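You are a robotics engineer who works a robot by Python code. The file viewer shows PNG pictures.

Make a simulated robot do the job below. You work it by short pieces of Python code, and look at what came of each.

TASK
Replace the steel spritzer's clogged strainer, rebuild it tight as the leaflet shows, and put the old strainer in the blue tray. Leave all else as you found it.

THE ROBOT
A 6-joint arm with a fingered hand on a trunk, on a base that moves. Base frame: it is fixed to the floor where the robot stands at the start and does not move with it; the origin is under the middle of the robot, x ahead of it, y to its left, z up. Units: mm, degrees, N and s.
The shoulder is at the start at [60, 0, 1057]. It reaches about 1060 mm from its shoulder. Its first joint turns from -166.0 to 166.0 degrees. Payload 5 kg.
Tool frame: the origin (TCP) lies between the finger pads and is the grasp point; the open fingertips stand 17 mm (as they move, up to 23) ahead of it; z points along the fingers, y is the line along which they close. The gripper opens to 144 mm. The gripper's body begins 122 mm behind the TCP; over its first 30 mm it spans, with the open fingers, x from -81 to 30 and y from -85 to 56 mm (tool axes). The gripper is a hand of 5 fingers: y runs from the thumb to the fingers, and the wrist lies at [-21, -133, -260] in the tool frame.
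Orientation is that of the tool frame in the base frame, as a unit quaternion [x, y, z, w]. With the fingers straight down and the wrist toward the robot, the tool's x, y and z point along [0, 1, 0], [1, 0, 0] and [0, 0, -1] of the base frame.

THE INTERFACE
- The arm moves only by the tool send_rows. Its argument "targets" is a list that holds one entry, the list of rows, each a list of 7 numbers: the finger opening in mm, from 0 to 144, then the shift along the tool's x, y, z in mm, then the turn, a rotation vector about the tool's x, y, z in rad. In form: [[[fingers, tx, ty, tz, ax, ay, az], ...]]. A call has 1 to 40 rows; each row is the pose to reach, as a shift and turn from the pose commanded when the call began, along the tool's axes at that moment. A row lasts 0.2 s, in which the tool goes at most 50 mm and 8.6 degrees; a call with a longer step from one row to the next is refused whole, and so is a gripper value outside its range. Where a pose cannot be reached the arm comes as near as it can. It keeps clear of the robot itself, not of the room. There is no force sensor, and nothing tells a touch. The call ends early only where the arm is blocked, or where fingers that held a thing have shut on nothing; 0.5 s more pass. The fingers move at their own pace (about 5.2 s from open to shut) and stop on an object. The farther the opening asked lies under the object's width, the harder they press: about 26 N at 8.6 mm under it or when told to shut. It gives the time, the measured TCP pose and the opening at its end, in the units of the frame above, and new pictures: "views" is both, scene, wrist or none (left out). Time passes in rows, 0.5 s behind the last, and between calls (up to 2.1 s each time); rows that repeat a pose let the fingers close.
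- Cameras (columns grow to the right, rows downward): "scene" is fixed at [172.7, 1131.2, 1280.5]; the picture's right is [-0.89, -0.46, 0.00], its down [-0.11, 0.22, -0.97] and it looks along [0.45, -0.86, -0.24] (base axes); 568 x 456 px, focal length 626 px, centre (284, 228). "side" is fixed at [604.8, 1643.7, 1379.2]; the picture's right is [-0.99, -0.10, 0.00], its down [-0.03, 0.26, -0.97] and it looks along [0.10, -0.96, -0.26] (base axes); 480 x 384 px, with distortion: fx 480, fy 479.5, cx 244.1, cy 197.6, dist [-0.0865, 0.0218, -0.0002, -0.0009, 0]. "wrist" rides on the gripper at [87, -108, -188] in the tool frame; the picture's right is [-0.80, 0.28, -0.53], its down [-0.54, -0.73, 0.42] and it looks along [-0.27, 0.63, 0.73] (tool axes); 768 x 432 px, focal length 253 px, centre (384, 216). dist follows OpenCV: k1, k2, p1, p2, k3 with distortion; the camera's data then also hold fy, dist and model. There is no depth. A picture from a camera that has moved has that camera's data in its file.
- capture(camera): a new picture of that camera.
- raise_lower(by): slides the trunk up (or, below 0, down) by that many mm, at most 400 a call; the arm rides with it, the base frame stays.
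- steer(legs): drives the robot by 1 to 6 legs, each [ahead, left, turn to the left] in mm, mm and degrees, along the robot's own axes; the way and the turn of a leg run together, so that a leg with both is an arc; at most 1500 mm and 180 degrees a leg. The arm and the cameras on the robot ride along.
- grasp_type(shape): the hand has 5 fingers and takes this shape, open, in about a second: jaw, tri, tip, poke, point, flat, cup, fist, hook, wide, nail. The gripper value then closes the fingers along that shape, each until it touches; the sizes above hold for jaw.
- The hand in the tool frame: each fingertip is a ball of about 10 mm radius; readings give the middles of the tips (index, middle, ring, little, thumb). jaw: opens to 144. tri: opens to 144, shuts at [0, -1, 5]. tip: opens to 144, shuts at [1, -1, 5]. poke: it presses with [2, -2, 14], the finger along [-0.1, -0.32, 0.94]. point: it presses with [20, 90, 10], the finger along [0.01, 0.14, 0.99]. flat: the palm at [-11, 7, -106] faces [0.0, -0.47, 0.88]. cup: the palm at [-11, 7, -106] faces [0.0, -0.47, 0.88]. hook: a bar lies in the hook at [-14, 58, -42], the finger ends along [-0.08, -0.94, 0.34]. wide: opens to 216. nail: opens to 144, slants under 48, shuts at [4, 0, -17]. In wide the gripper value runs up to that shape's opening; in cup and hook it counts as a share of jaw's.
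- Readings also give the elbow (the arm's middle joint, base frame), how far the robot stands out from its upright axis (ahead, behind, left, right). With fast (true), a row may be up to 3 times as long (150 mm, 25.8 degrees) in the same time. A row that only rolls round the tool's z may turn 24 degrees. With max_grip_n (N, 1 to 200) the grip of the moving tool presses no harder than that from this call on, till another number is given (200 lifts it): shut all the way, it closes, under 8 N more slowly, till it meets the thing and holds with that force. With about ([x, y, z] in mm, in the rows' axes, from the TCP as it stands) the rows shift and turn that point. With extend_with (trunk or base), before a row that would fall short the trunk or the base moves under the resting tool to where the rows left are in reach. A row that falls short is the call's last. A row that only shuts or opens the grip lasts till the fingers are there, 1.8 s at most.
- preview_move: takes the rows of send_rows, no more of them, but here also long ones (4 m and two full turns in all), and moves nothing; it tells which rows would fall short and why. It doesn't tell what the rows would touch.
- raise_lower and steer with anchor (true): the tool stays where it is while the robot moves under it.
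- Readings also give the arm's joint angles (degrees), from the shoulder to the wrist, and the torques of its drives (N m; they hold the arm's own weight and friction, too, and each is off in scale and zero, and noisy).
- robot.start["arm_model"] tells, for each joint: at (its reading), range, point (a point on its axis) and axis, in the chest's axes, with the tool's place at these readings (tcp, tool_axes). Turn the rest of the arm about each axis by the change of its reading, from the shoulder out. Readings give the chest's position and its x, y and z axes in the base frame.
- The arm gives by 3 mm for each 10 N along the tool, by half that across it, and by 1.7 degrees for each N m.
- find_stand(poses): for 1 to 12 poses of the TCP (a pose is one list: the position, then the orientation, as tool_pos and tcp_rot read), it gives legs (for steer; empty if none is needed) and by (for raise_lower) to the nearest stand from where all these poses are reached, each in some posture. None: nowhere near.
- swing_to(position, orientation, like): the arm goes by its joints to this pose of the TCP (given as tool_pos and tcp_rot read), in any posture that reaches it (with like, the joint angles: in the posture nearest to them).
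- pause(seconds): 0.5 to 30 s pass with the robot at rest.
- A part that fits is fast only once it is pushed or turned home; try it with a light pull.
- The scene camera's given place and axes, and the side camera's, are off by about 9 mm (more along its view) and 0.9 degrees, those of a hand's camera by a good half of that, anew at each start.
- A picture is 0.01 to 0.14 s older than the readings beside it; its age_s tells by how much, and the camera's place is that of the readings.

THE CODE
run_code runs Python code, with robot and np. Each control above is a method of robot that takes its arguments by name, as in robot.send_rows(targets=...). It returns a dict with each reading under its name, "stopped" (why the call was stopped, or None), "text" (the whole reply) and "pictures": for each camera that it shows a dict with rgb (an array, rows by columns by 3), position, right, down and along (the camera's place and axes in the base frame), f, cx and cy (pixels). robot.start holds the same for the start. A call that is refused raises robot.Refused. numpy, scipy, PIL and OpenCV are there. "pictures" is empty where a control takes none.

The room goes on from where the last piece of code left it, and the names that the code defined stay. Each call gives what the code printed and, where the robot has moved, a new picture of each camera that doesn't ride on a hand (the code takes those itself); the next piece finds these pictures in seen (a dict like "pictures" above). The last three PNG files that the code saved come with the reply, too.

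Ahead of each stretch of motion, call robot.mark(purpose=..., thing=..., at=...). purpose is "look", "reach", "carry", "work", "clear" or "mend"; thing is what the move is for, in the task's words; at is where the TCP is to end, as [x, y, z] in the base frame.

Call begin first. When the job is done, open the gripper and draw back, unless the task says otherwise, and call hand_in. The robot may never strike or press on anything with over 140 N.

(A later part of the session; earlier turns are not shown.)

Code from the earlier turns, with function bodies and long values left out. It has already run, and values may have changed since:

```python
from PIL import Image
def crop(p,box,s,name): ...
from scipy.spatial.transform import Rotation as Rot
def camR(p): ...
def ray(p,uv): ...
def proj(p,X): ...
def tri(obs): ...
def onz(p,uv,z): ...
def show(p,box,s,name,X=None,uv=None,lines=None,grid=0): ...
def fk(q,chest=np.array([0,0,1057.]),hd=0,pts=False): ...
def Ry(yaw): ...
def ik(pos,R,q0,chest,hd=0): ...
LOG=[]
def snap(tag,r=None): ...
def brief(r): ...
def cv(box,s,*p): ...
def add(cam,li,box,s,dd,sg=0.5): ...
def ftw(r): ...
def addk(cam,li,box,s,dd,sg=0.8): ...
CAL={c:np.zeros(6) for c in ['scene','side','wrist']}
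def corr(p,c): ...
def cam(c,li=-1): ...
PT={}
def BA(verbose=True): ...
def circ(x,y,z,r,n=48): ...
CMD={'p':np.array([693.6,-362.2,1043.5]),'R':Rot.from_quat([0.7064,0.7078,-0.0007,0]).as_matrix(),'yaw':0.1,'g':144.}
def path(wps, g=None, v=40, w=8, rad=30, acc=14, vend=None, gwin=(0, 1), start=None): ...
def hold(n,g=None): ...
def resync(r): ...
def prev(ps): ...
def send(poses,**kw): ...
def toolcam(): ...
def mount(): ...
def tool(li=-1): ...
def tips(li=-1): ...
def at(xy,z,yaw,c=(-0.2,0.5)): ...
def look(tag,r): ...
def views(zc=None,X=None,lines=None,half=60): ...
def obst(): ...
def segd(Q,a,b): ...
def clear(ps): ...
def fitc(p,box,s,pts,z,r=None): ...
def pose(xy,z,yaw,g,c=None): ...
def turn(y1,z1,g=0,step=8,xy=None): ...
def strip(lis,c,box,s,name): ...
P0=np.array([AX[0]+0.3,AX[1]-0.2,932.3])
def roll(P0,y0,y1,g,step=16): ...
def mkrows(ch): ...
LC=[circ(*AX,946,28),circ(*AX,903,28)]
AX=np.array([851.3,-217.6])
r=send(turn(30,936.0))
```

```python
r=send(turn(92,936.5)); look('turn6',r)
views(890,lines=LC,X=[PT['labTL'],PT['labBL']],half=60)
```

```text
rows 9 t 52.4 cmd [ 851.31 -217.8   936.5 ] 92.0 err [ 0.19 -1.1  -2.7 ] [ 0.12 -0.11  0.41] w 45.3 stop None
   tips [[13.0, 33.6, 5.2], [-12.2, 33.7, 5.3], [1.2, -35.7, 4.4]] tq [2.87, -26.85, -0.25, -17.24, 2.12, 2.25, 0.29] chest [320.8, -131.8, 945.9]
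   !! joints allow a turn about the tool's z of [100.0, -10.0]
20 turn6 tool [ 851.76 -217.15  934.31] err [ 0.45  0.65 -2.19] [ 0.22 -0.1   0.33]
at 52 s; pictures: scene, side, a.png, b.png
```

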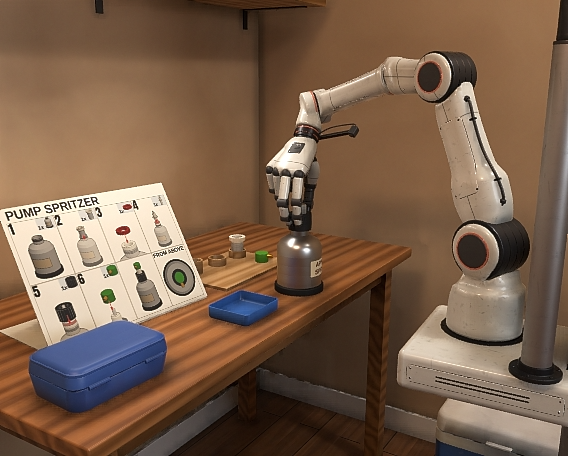

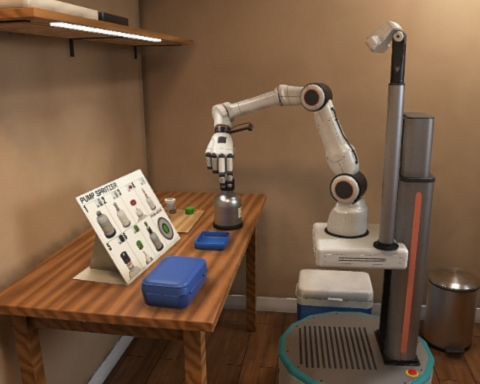

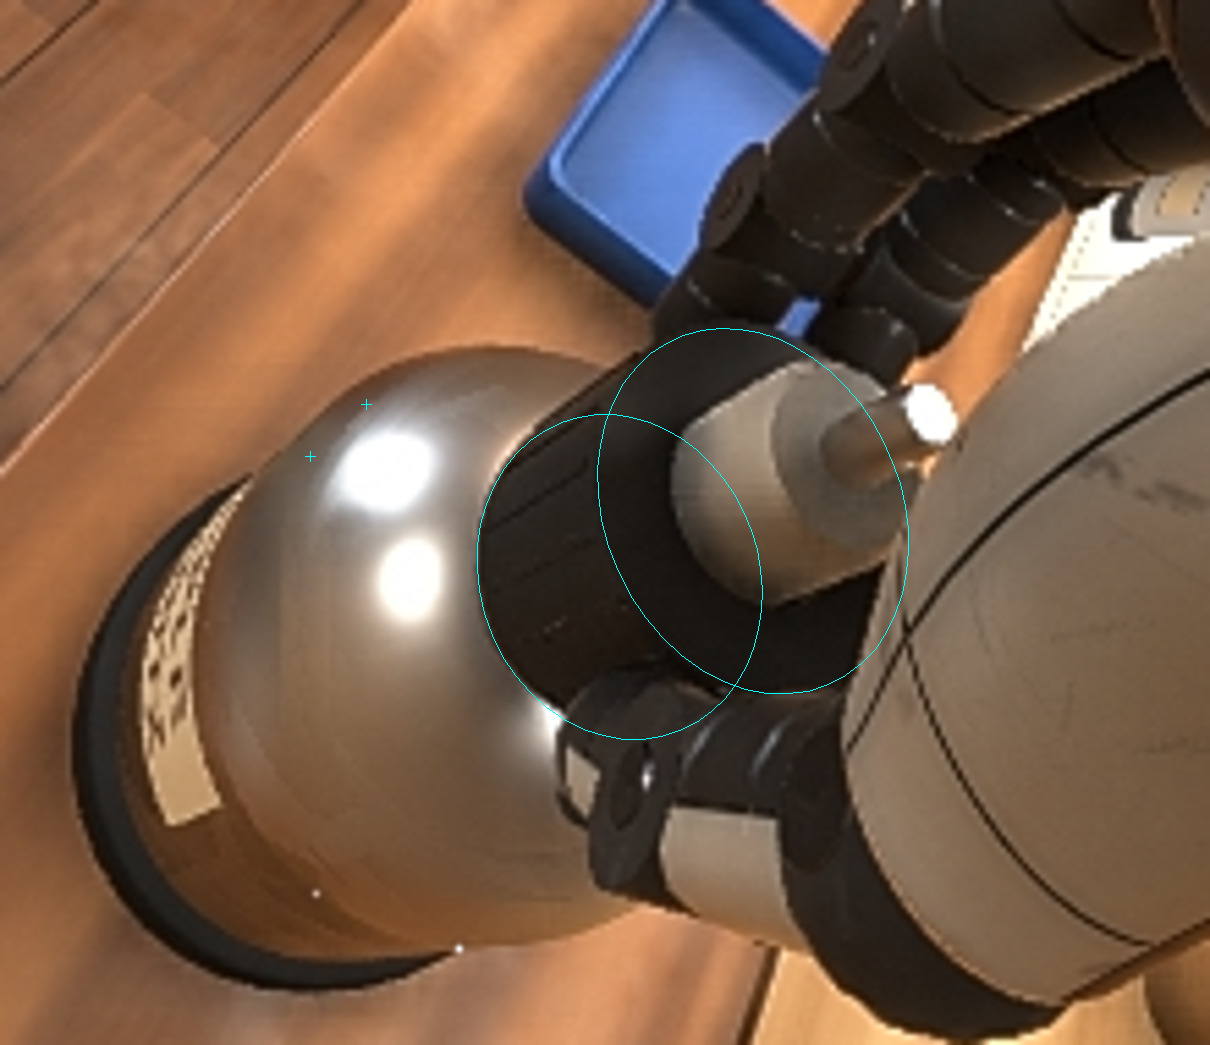

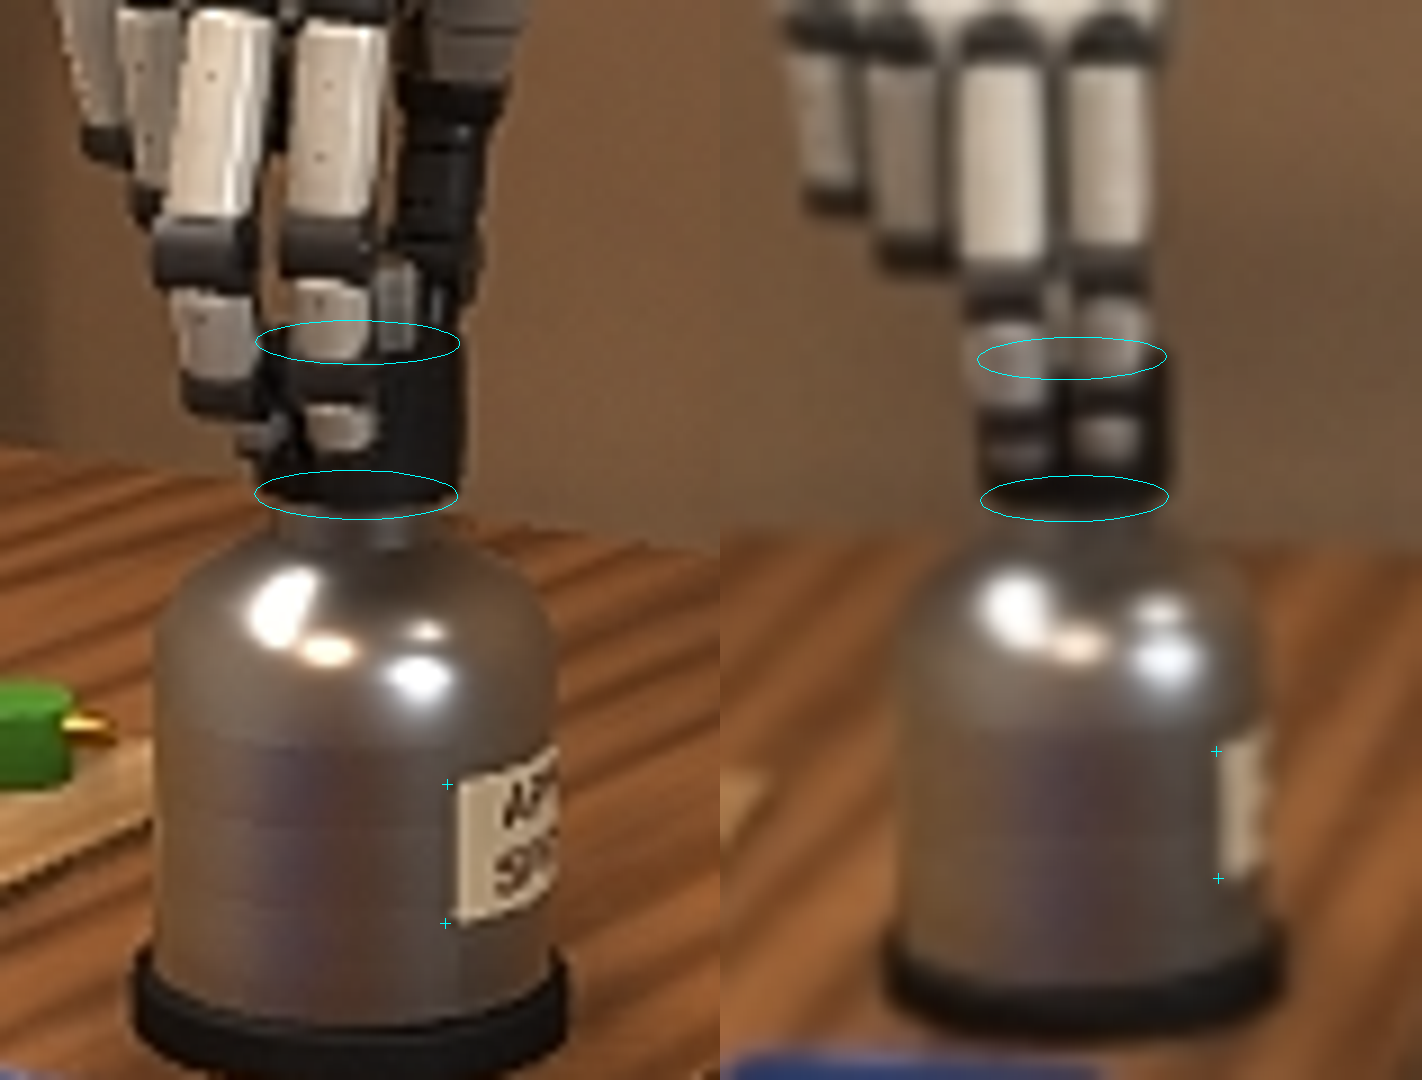

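```python
from scipy.ndimage import map_coordinates
def camT():
    mp,mR=mount(); p={'position':mp,'right':mR[:,0],'down':mR[:,1],'along':mR[:,2],'f':253.3,'cx':384.,'cy':216.}
    return corr(p,CAL['wrist'])
ims=[]
for i in [11,12,13,14,17,18,19,20]:
    ims.append(show(LOG[i]['wrist'],(365,238,430,298),6,'c.png'))
im=Image.new('RGB',(390*4,720))
for k,a in enumerate(ims): im.paste(a,(390*(k%4),360*(k//4)))
im.save('c.png')
strip([10,13,14,16,19,20],'scene',(283,192,317,242),8,'b.png')
for i in [10,13,14,16,18,19,20]:
    g=LOG[i]['scene']['rgb'].astype(float).mean(2); print(i,g[228:236,293:296].mean(1),g[228:236,298:303].mean(1))
```

```text
10 [29.22 29.67 29.33 26.22 44.78 70.   63.89 56.89] [35.8  36.07 35.4  35.73 33.93 47.07 43.67 41.27]
13 [29.   29.11 27.67 27.33 83.67 77.56 79.11 64.  ] [35.   34.53 34.4  31.   43.6  52.73 50.47 50.27]
14 [16.67 17.33 15.89 20.22 89.   77.89 79.11 70.89] [24.   21.4  21.33 17.2  49.4  49.6  48.93 52.87]
16 [29.67 29.78 27.56 23.22 78.67 71.11 68.56 65.  ] [34.93 35.2  33.8  32.93 45.53 51.2  50.27 49.07]
18 [33.56 32.78 29.11 40.78 91.11 81.11 80.56 74.56] [31.73 31.73 30.6  26.93 61.4  56.27 55.33 54.33]
19 [28.78 28.33 22.78 75.   83.78 79.33 81.78 65.  ] [35.27 33.07 31.73 35.4  59.4  54.87 55.53 57.47]
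20 [15.89 16.   12.22 69.44 73.11 70.22 70.22 68.33] [25.6  25.2  22.47 31.53 64.67 58.07 58.67 59.67]
at 52 s; pictures: c.png, b.png
```

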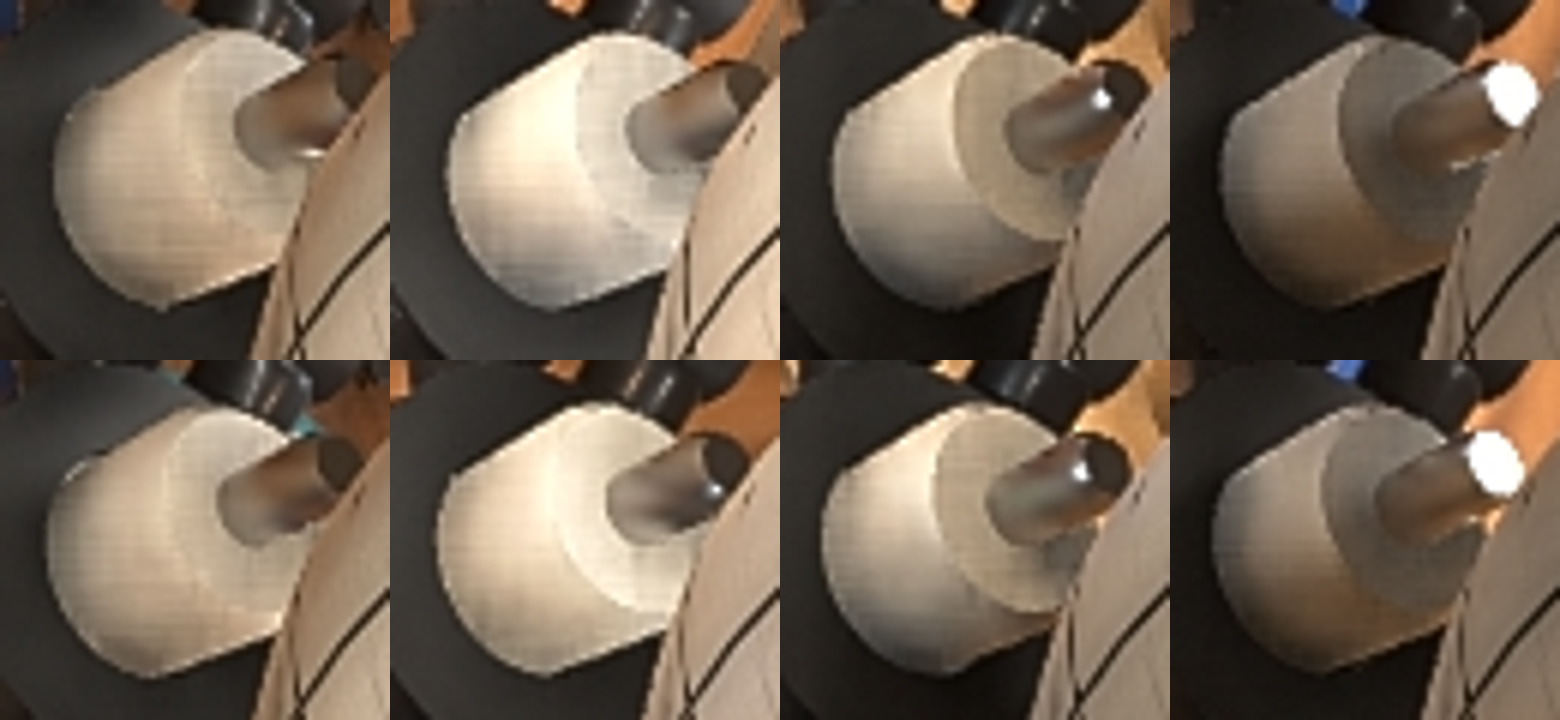

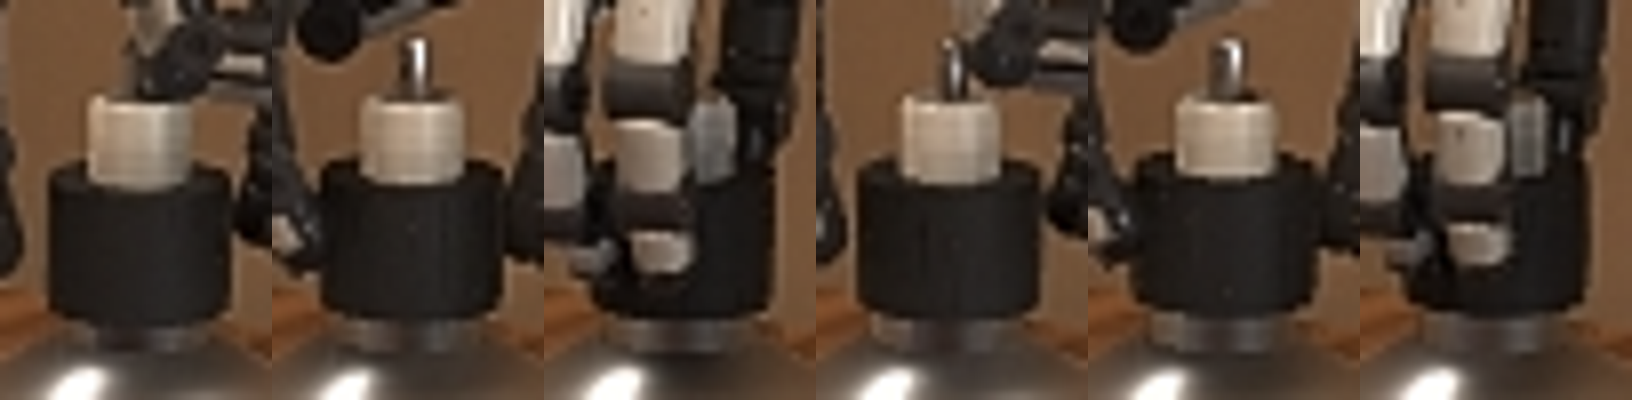

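```python
robot.mark(purpose='reach',thing='spritzer collar',at=[851,-217,934])
P0=np.array([851.4,-217.5,934.0])
r=send([(P0,92,0),(P0,92,72)]); look('rel2',r)
assert r['gripper_width']>60
r=send(roll(P0,92,-130,72,step=12)); look('back2',r)
views(890,lines=[circ(*AX,946.5,28),circ(*AX,904.5,28)],X=[PT['labTL'],PT['labBL']],half=60)
```

```text
rows 2 t 54.2 cmd [ 851.4 -217.5  934. ] 92 err [ 0.2 -0.7  0.8] [0.11 0.12 0.18] w 72.6 stop None
   tips [[12.3, 46.0, 6.8], [-11.7, 46.3, 4.9], [0.2, -48.2, 4.9]] tq [0.93, -22.77, -0.37, -14.06, 2.1, 1.94, 0.17] chest [320.4, -132.1, 945.9]
   !! joints allow a turn about the tool's z of [100.0, -10.0]
21 rel2 tool [ 850.87 -217.7   934.09] err [-0.53 -0.2   0.09] [0.07 0.07 0.1 ]
rows 21 t 59.0 cmd [ 851.4 -217.5  934. ] -130.0 err [ 0.3  0.9 -1.2] [-0.43  0.16  0.23] w 72.5 stop None
   tips [[12.3, 46.0, 6.8], [-11.7, 46.3, 4.9], [0.2, -48.2, 4.9]] tq [1.22, -22.14, -0.41, -13.92, -1.83, 0.25, 0.16] chest [320.6, -131.6, 945.9]
   !! joints allow a turn about the tool's z of [110.0, -110.0]
22 back2 tool [ 850.38 -217.78  934.47] err [-1.02 -0.28  0.47] [-0.3   0.23  0.26]
at 59 s; pictures: scene, side, a.png, b.png
```

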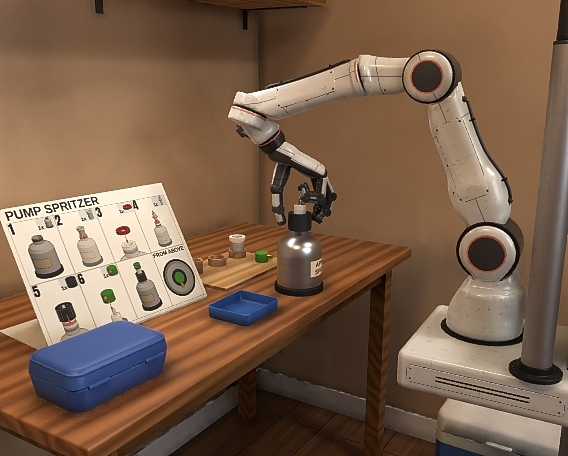

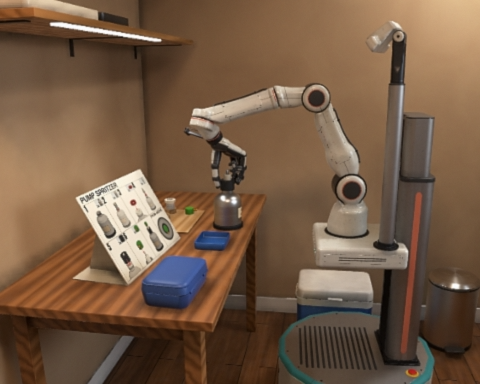

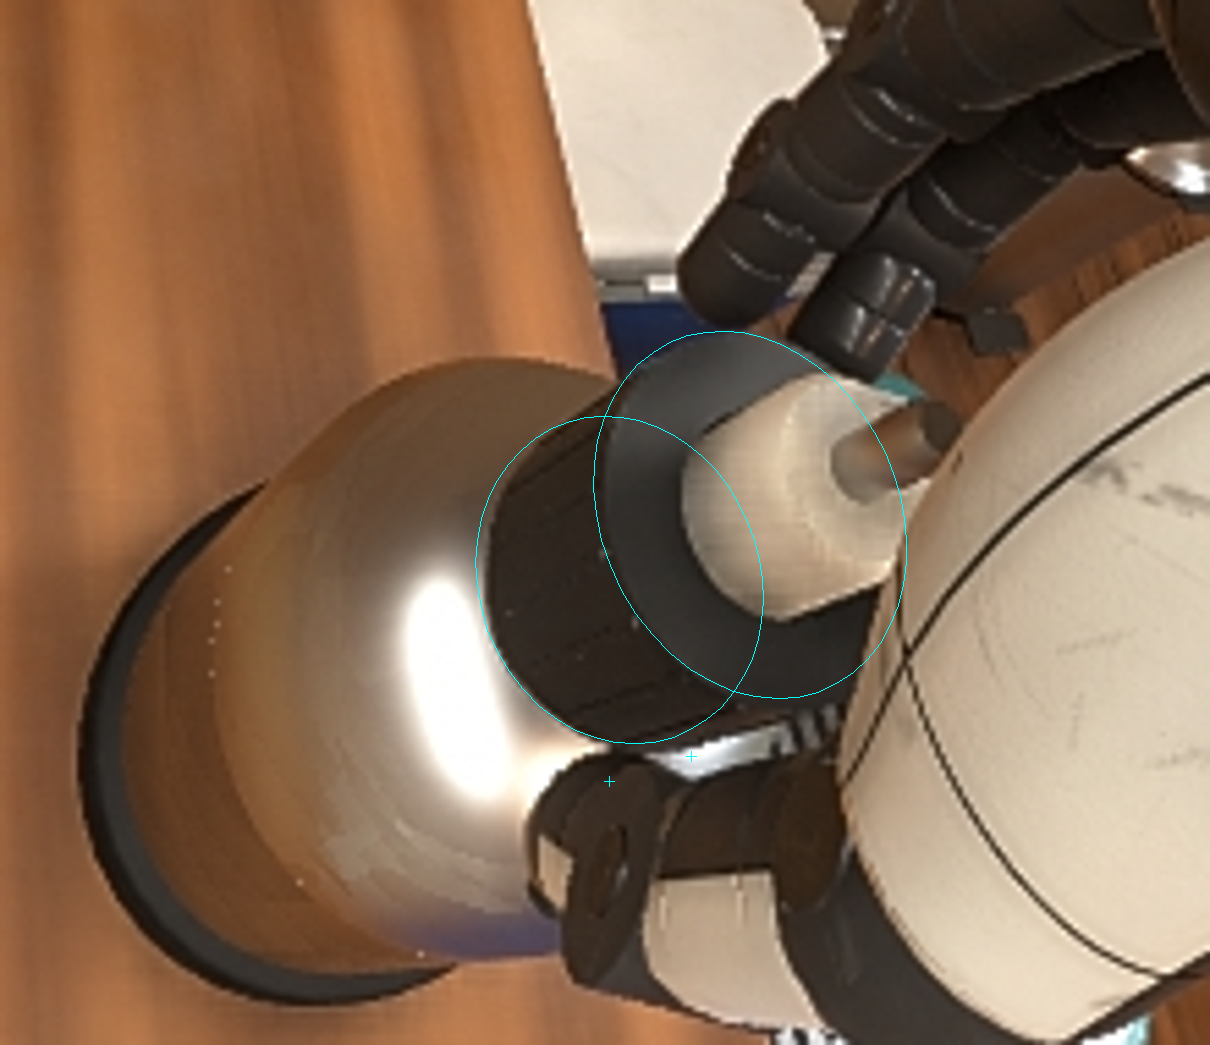

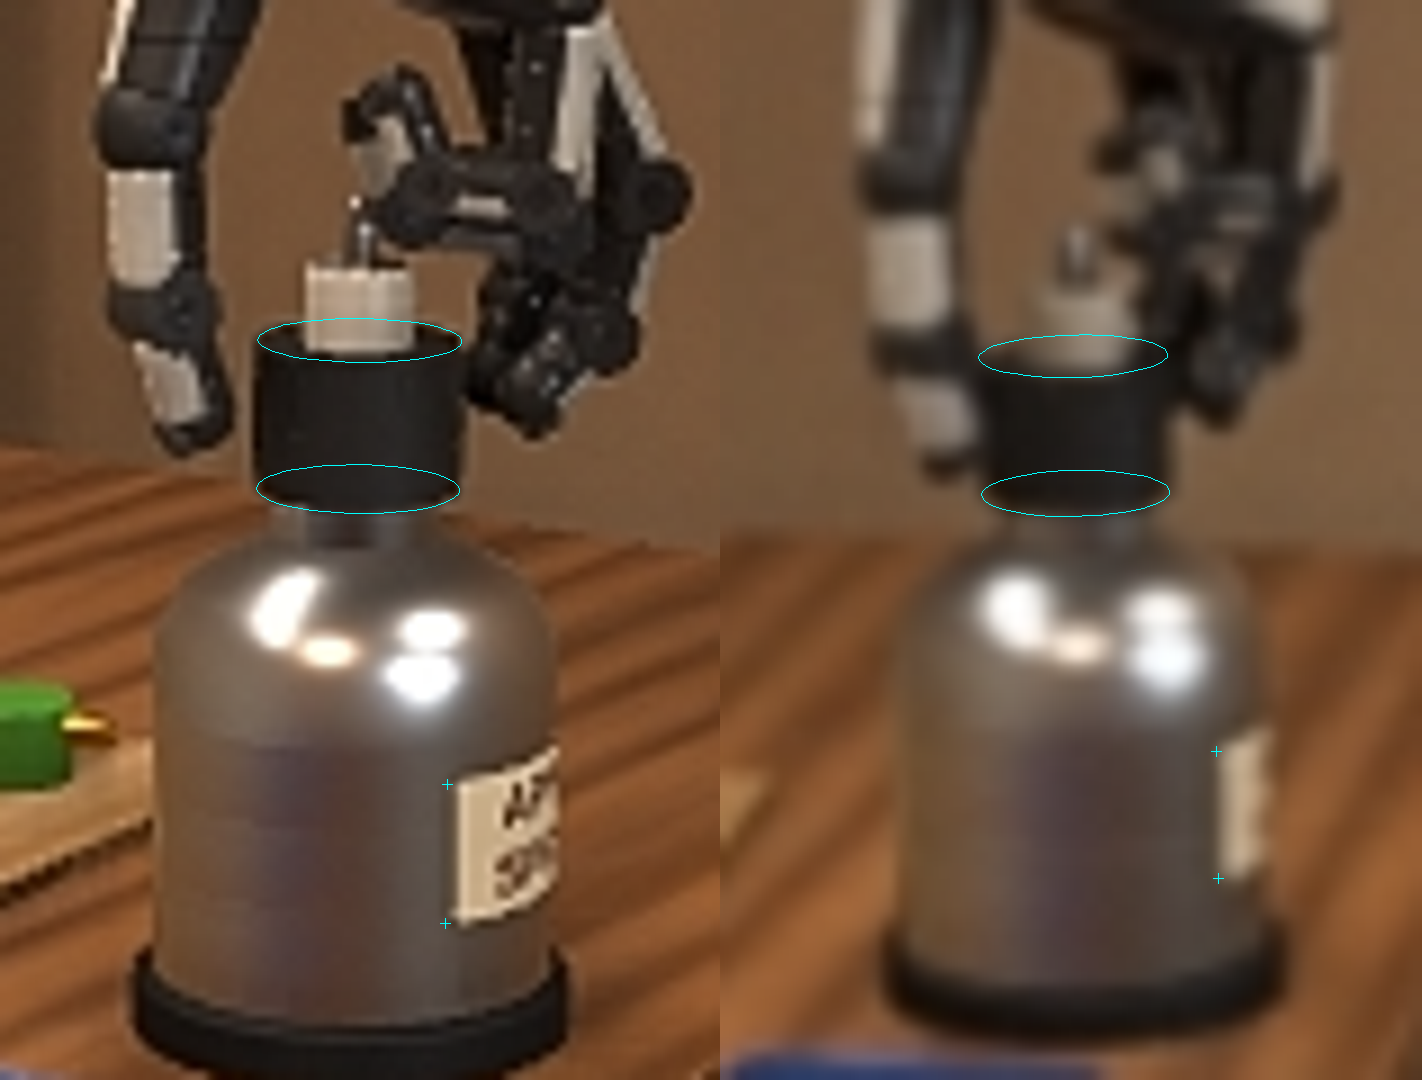

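```python
AX=np.array([851.2,-217.2])
r=send([pose(AX,934,-130,72)]+[pose(AX,934,-130,0)]*2); look('grip3',r)
robot.mark(purpose='work',thing='spritzer collar',at=[851,-217,937])
ps=turn(-15,935.3)
ps[-2]=pose(AX,936.3,ps[-2][1],0); ps[-1]=pose(AX,937.3,-15,0)
r=send(ps); look('turn7',r)
views(890,lines=[circ(*AX,946.5,28),circ(*AX,904.5,28)],X=[PT['labTL'],PT['labBL']],half=60)
strip([23,24],'wrist',(365,238,430,298),6,'c.png')
```

```text
rows 3 t 61.0 cmd [ 851.33 -217.05  934.  ] -130 err [ 0.37  0.25 -0.2 ] [-0.19 -0.18  0.12] w 47.7 stop None
   tips [[11.6, 33.1, 4.8], [-12.9, 33.5, 4.8], [0.3, -35.5, 3.8]] tq [0.8, -23.27, -0.28, -15.14, -2.02, 0.07, 0.2] chest [320.6, -131.7, 945.9]
   !! joints allow a turn about the tool's z of [110.0, -110.0]
23 grip3 tool [ 850.55 -217.17  934.75] err [-0.78 -0.12  0.75] [-0.2  -0.04 -0.02]
rows 16 t 64.7 cmd [ 851.01 -217.15  937.3 ] -15 err [ 0.19 -0.25 -3.  ] [-0.09 -0.07  0.21] w 46.8 stop None
   tips [[11.6, 33.1, 4.8], [-11.5, 33.0, 4.9], [-0.3, -37.7, 4.3]] tq [2.23, -16.18, -0.27, -21.47, -0.75, -2.53, 0.05] chest [320.2, -131.6, 945.8]
   !! joints allow a turn about the tool's z of [220.0, 0.0]
24 turn7 tool [ 850.88 -215.31  935.96] err [-0.12  1.84 -1.34] [-0.15  0.02  0.19]
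at 65 s; pictures: scene, side, a.png, b.png, c.png
```

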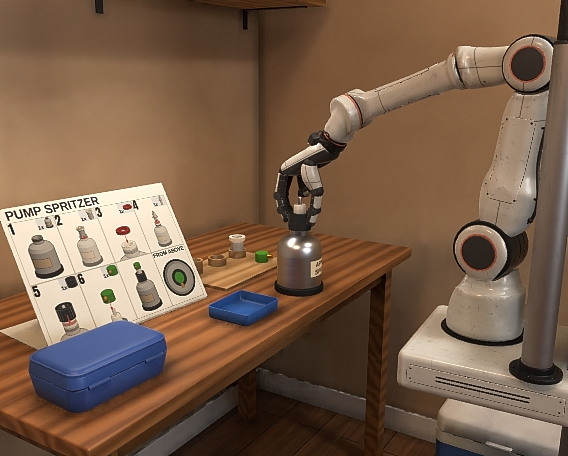

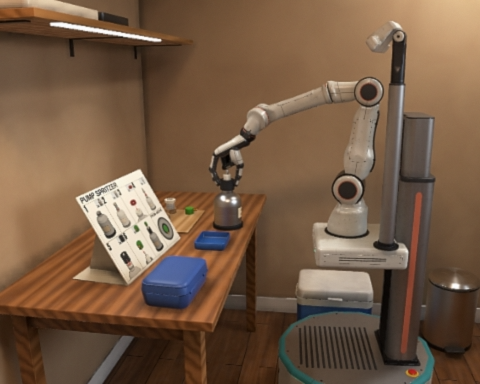

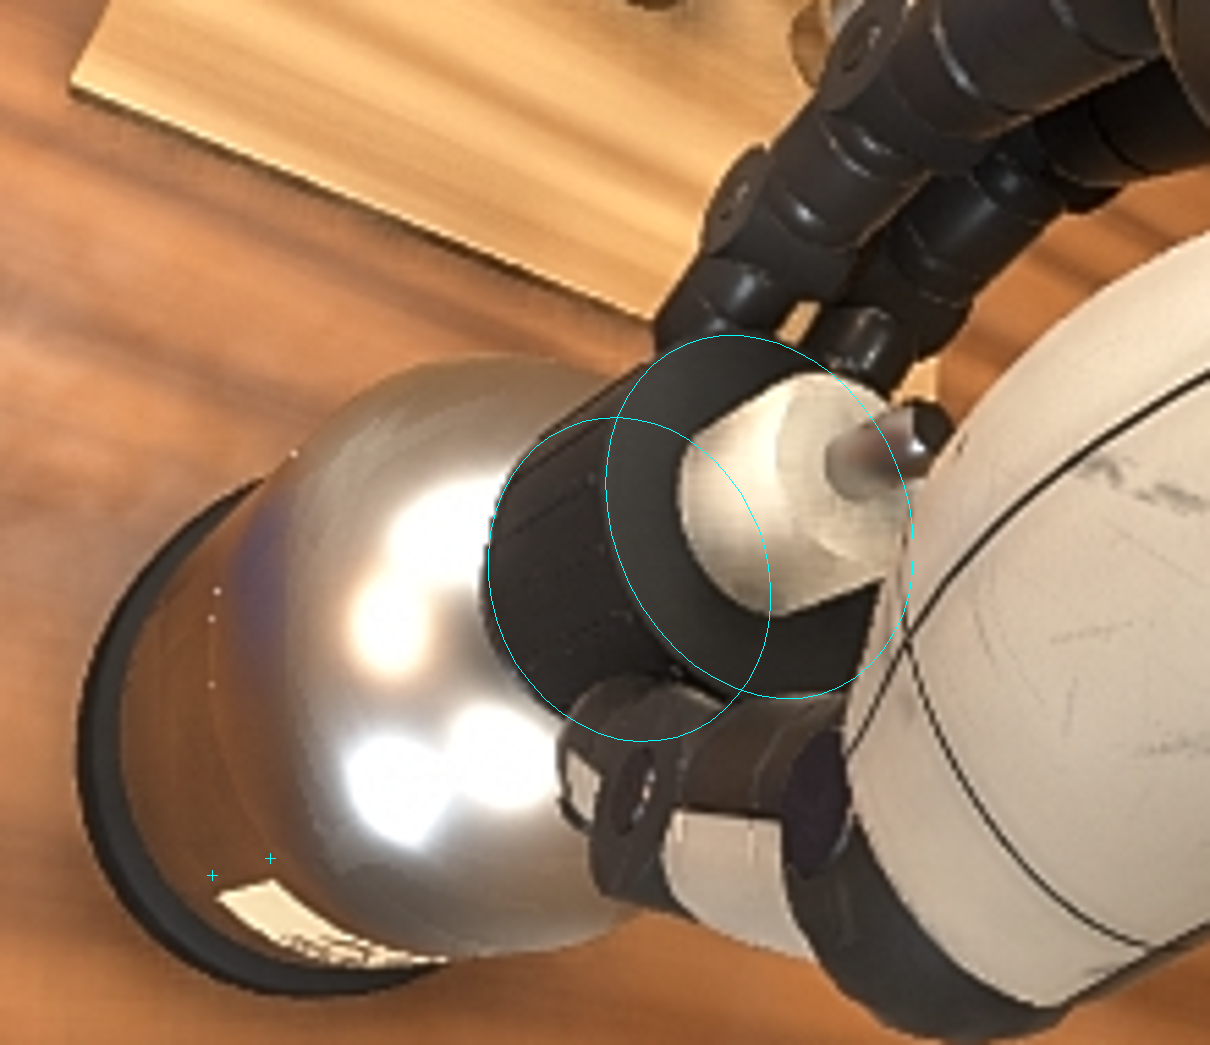

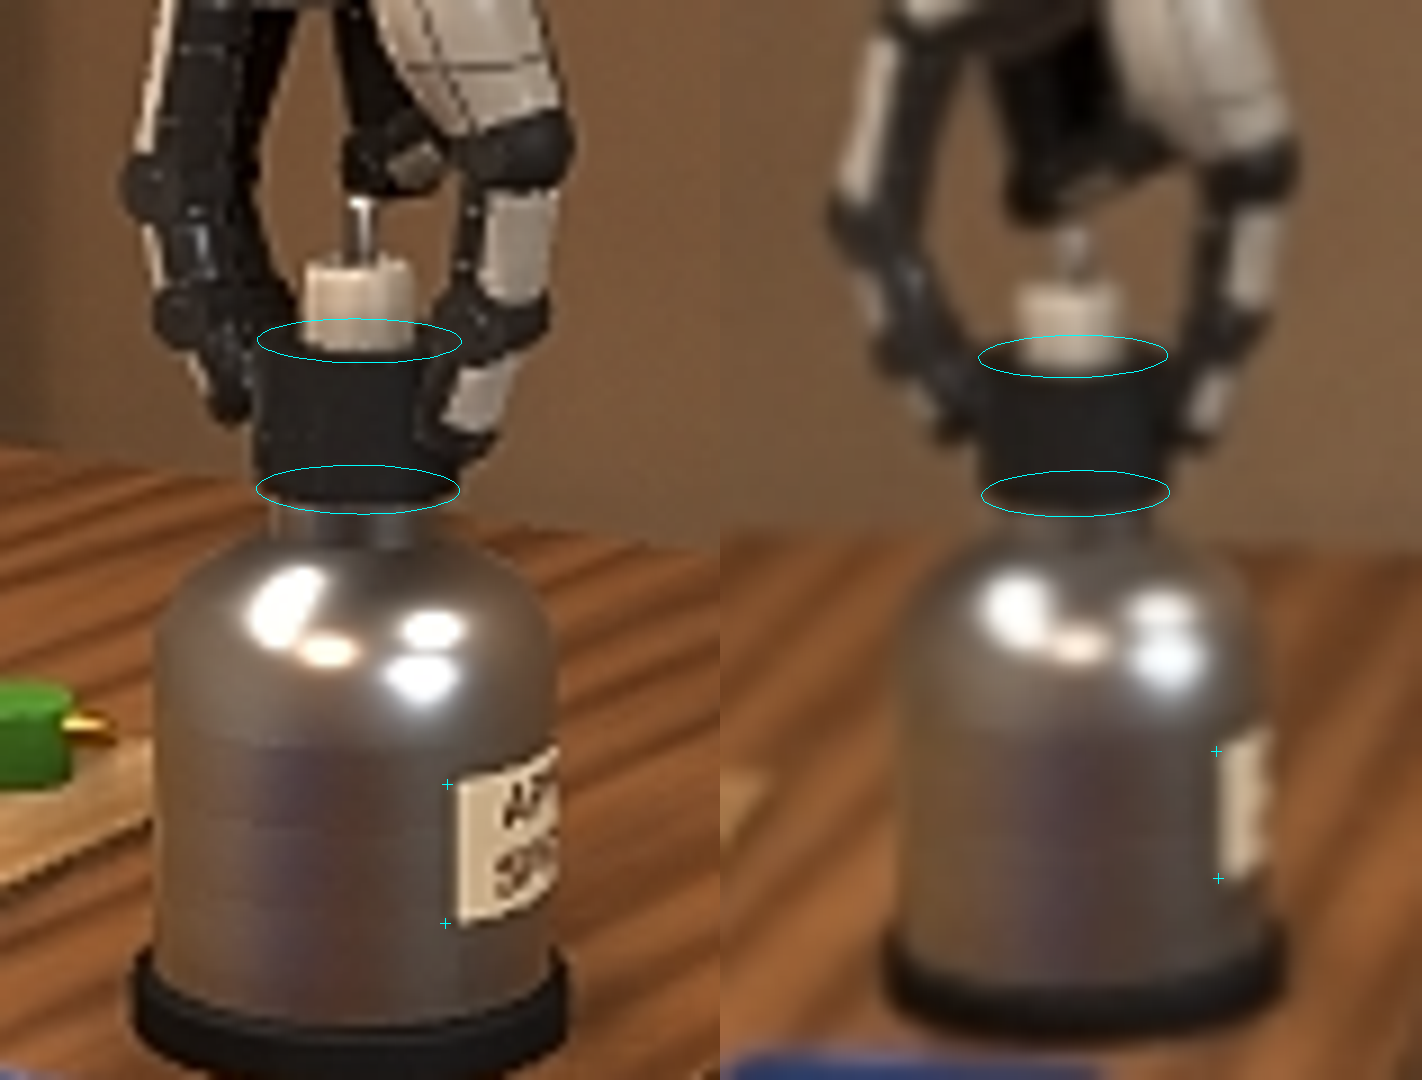

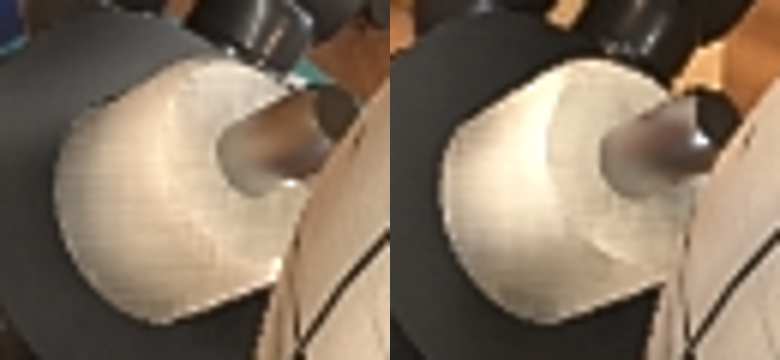

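```python
ps=turn(95,936.6)
ps=[pose(AX,936.2+0.5*k/len(ps),q[1],0) for k,q in enumerate(ps)]
ps[-2]=pose(AX,937.3,ps[-2][1],0); ps[-1]=pose(AX,938.2,95,0)
r=send(ps); look('turn8',r)
views(890,lines=[circ(*AX,946.5,28),circ(*AX,904.5,28)],X=[PT['labTL'],PT['labBL']],half=60)
strip([23,24,25],'wrist',(365,238,430,298),6,'c.png')
```

```text
rows 15 t 68.1 cmd [ 851.22 -217.4   938.2 ] 95 err [-0.32 -1.5  -2.5 ] [0.11 0.12 0.27] w 46.5 stop None
   tips [[11.6, 33.1, 4.8], [-11.5, 33.0, 4.9], [0.4, -35.7, 3.3]] tq [1.19, -24.65, -0.15, -17.39, 2.59, 1.54, -0.02] chest [320.4, -132.0, 945.9]
   !! joints allow a turn about the tool's z of [100.0, -10.0]
25 turn8 tool [ 851.84 -217.16  936.83] err [ 0.62  0.24 -1.37] [0.27 0.05 0.28]
at 68 s; pictures: scene, side, a.png, b.png, c.png
```

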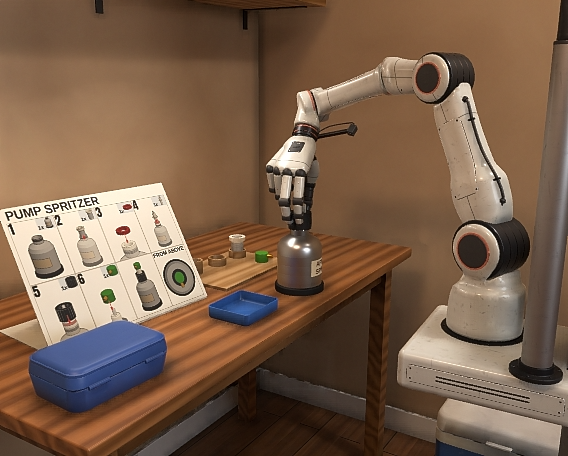

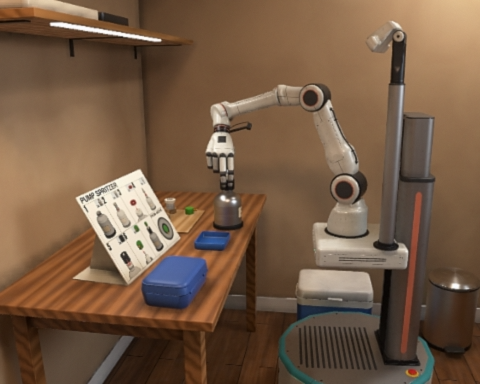

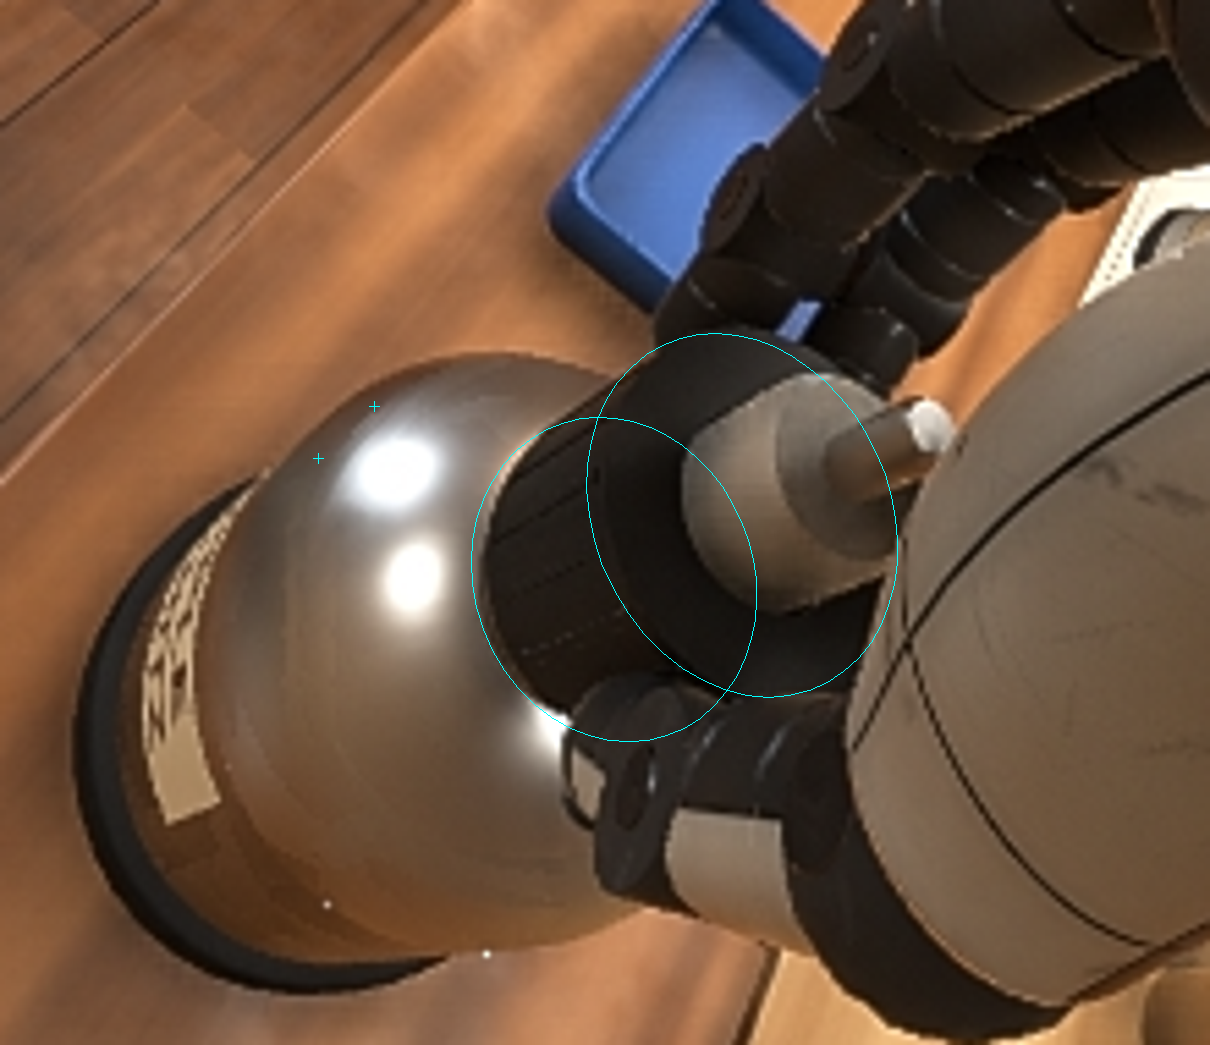

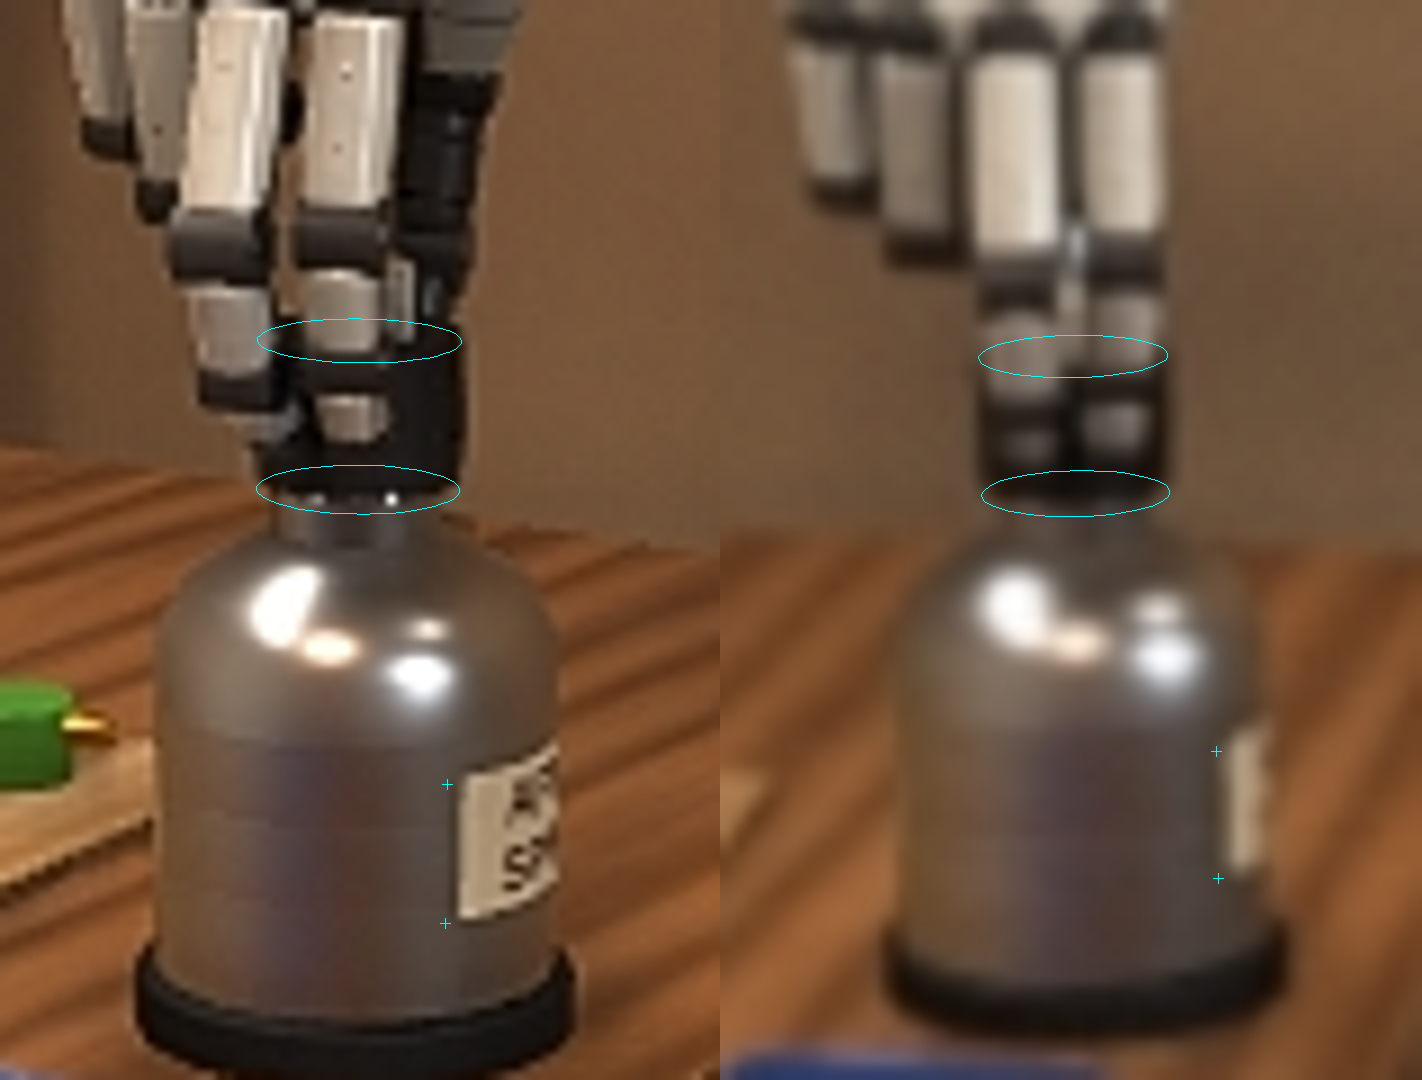

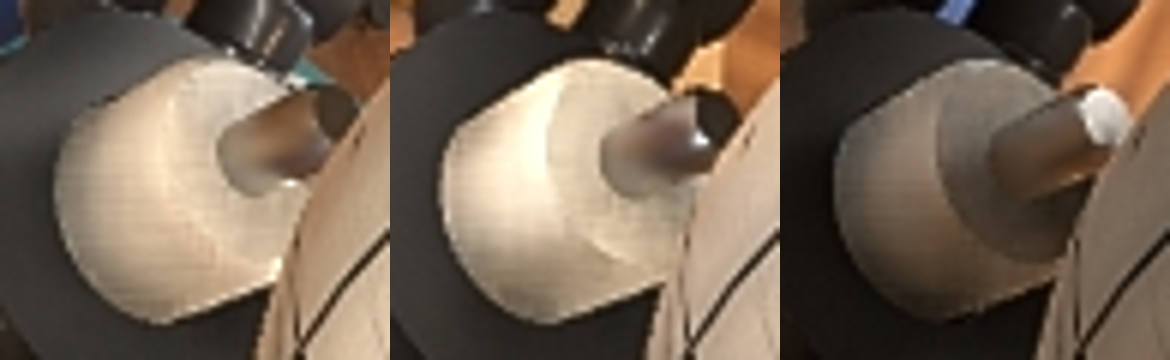

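```python
robot.mark(purpose='reach',thing='spritzer collar',at=[851,-217,936])
P0=np.array([851.2,-217.4,936.0])
r=send([(P0,95,0),(P0,95,72)]); look('rel3',r)
assert r['gripper_width']>60
AX=np.array([851.0,-217.4])
r=send(roll(P0,95,-130,72,step=12)); look('back3',r)
r=send([pose(AX,936,-130,0)]*2); look('grip4',r)
robot.mark(purpose='work',thing='spritzer collar',at=[851,-217,939])
ps=turn(-50,936.8)
ps[-2]=pose(AX,937.6,ps[-2][1],0); ps[-1]=pose(AX,938.8,-50,0)
r=send(ps); look('turn9',r)
views(890,lines=[circ(*AX,946.5,28),circ(*AX,904.5,28)],X=[PT['labTL'],PT['labBL']],half=60)
strip([25,28,29],'wrist',(365,238,430,298),6,'c.png')
```

```text
rows 2 t 69.8 cmd [ 851.2 -217.4  936. ] 95 err [ 0.7 -1.5 -1.2] [0.1  0.35 0.16] w 71.6 stop None
   tips [[12.8, 45.9, 5.4], [-12.0, 45.9, 6.9], [0.1, -48.6, 3.8]] tq [1.06, -23.41, -0.4, -13.79, 2.08, 2.04, 0.2] chest [320.5, -132.0, 945.9]
   !! joints allow a turn about the tool's z of [100.0, -10.0]
26 rel3 tool [ 851.67 -217.27  937.38] err [0.47 0.13 1.38] [0.11 0.31 0.1 ]
rows 21 t 74.6 cmd [ 851.2 -217.4  936. ] -130.0 err [ 0.7 -1.8 -1.6] [-0.08 -0.22 -0.13] w 71.6 stop None
   tips [[12.8, 45.9, 5.4], [-12.0, 45.9, 6.9], [0.1, -48.6, 3.8]] tq [0.97, -22.11, -0.3, -13.66, -1.84, 0.16, 0.14] chest [320.5, -131.6, 945.9]
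   !! joints allow a turn about the tool's z of [110.0, -110.0]
27 back3 tool [ 851.97 -218.41  935.99] err [ 0.77 -1.01 -0.01] [-0.14 -0.25 -0.14]
rows 2 t 76.5 cmd [ 851.13 -217.25  936.  ] -130 err [ 0.37 -1.25 -1.5 ] [-0.04 -0.11  0.01] w 47.3 stop None
   tips [[14.0, 32.8, 5.1], [-12.9, 34.1, 4.9], [-0.3, -34.7, 3.2]] tq [0.34, -22.77, -0.34, -14.48, -1.48, 0.13, 0.19] chest [320.5, -131.7, 945.9]
   !! joints allow a turn about the tool's z of [110.0, -110.0]
28 grip4 tool [ 852.05 -217.86  936.1 ] err [ 0.92 -0.61  0.1 ] [-0.04 -0.15  0.09]
rows 11 t 79.2 cmd [ 850.87 -217.25  938.8 ] -50 err [ 0.53  0.05 -1.3 ] [-0.15  0.07  0.35] w 45.6 stop None
   tips [[14.0, 32.8, 5.1], [-13.6, 33.3, 6.2], [0.7, -35.5, 4.2]] tq [2.11, -16.61, -0.24, -19.66, -2.97, -1.51, 0.29] chest [320.2, -131.5, 945.8]
   !! joints allow a turn about the tool's z of [190.0, -150.0]
29 turn9 tool [ 849.85 -216.7   936.74] err [-1.03  0.54 -2.06] [-0.03 -0.01  0.26]
at 79 s; pictures: scene, side, a.png, b.png, c.png
```

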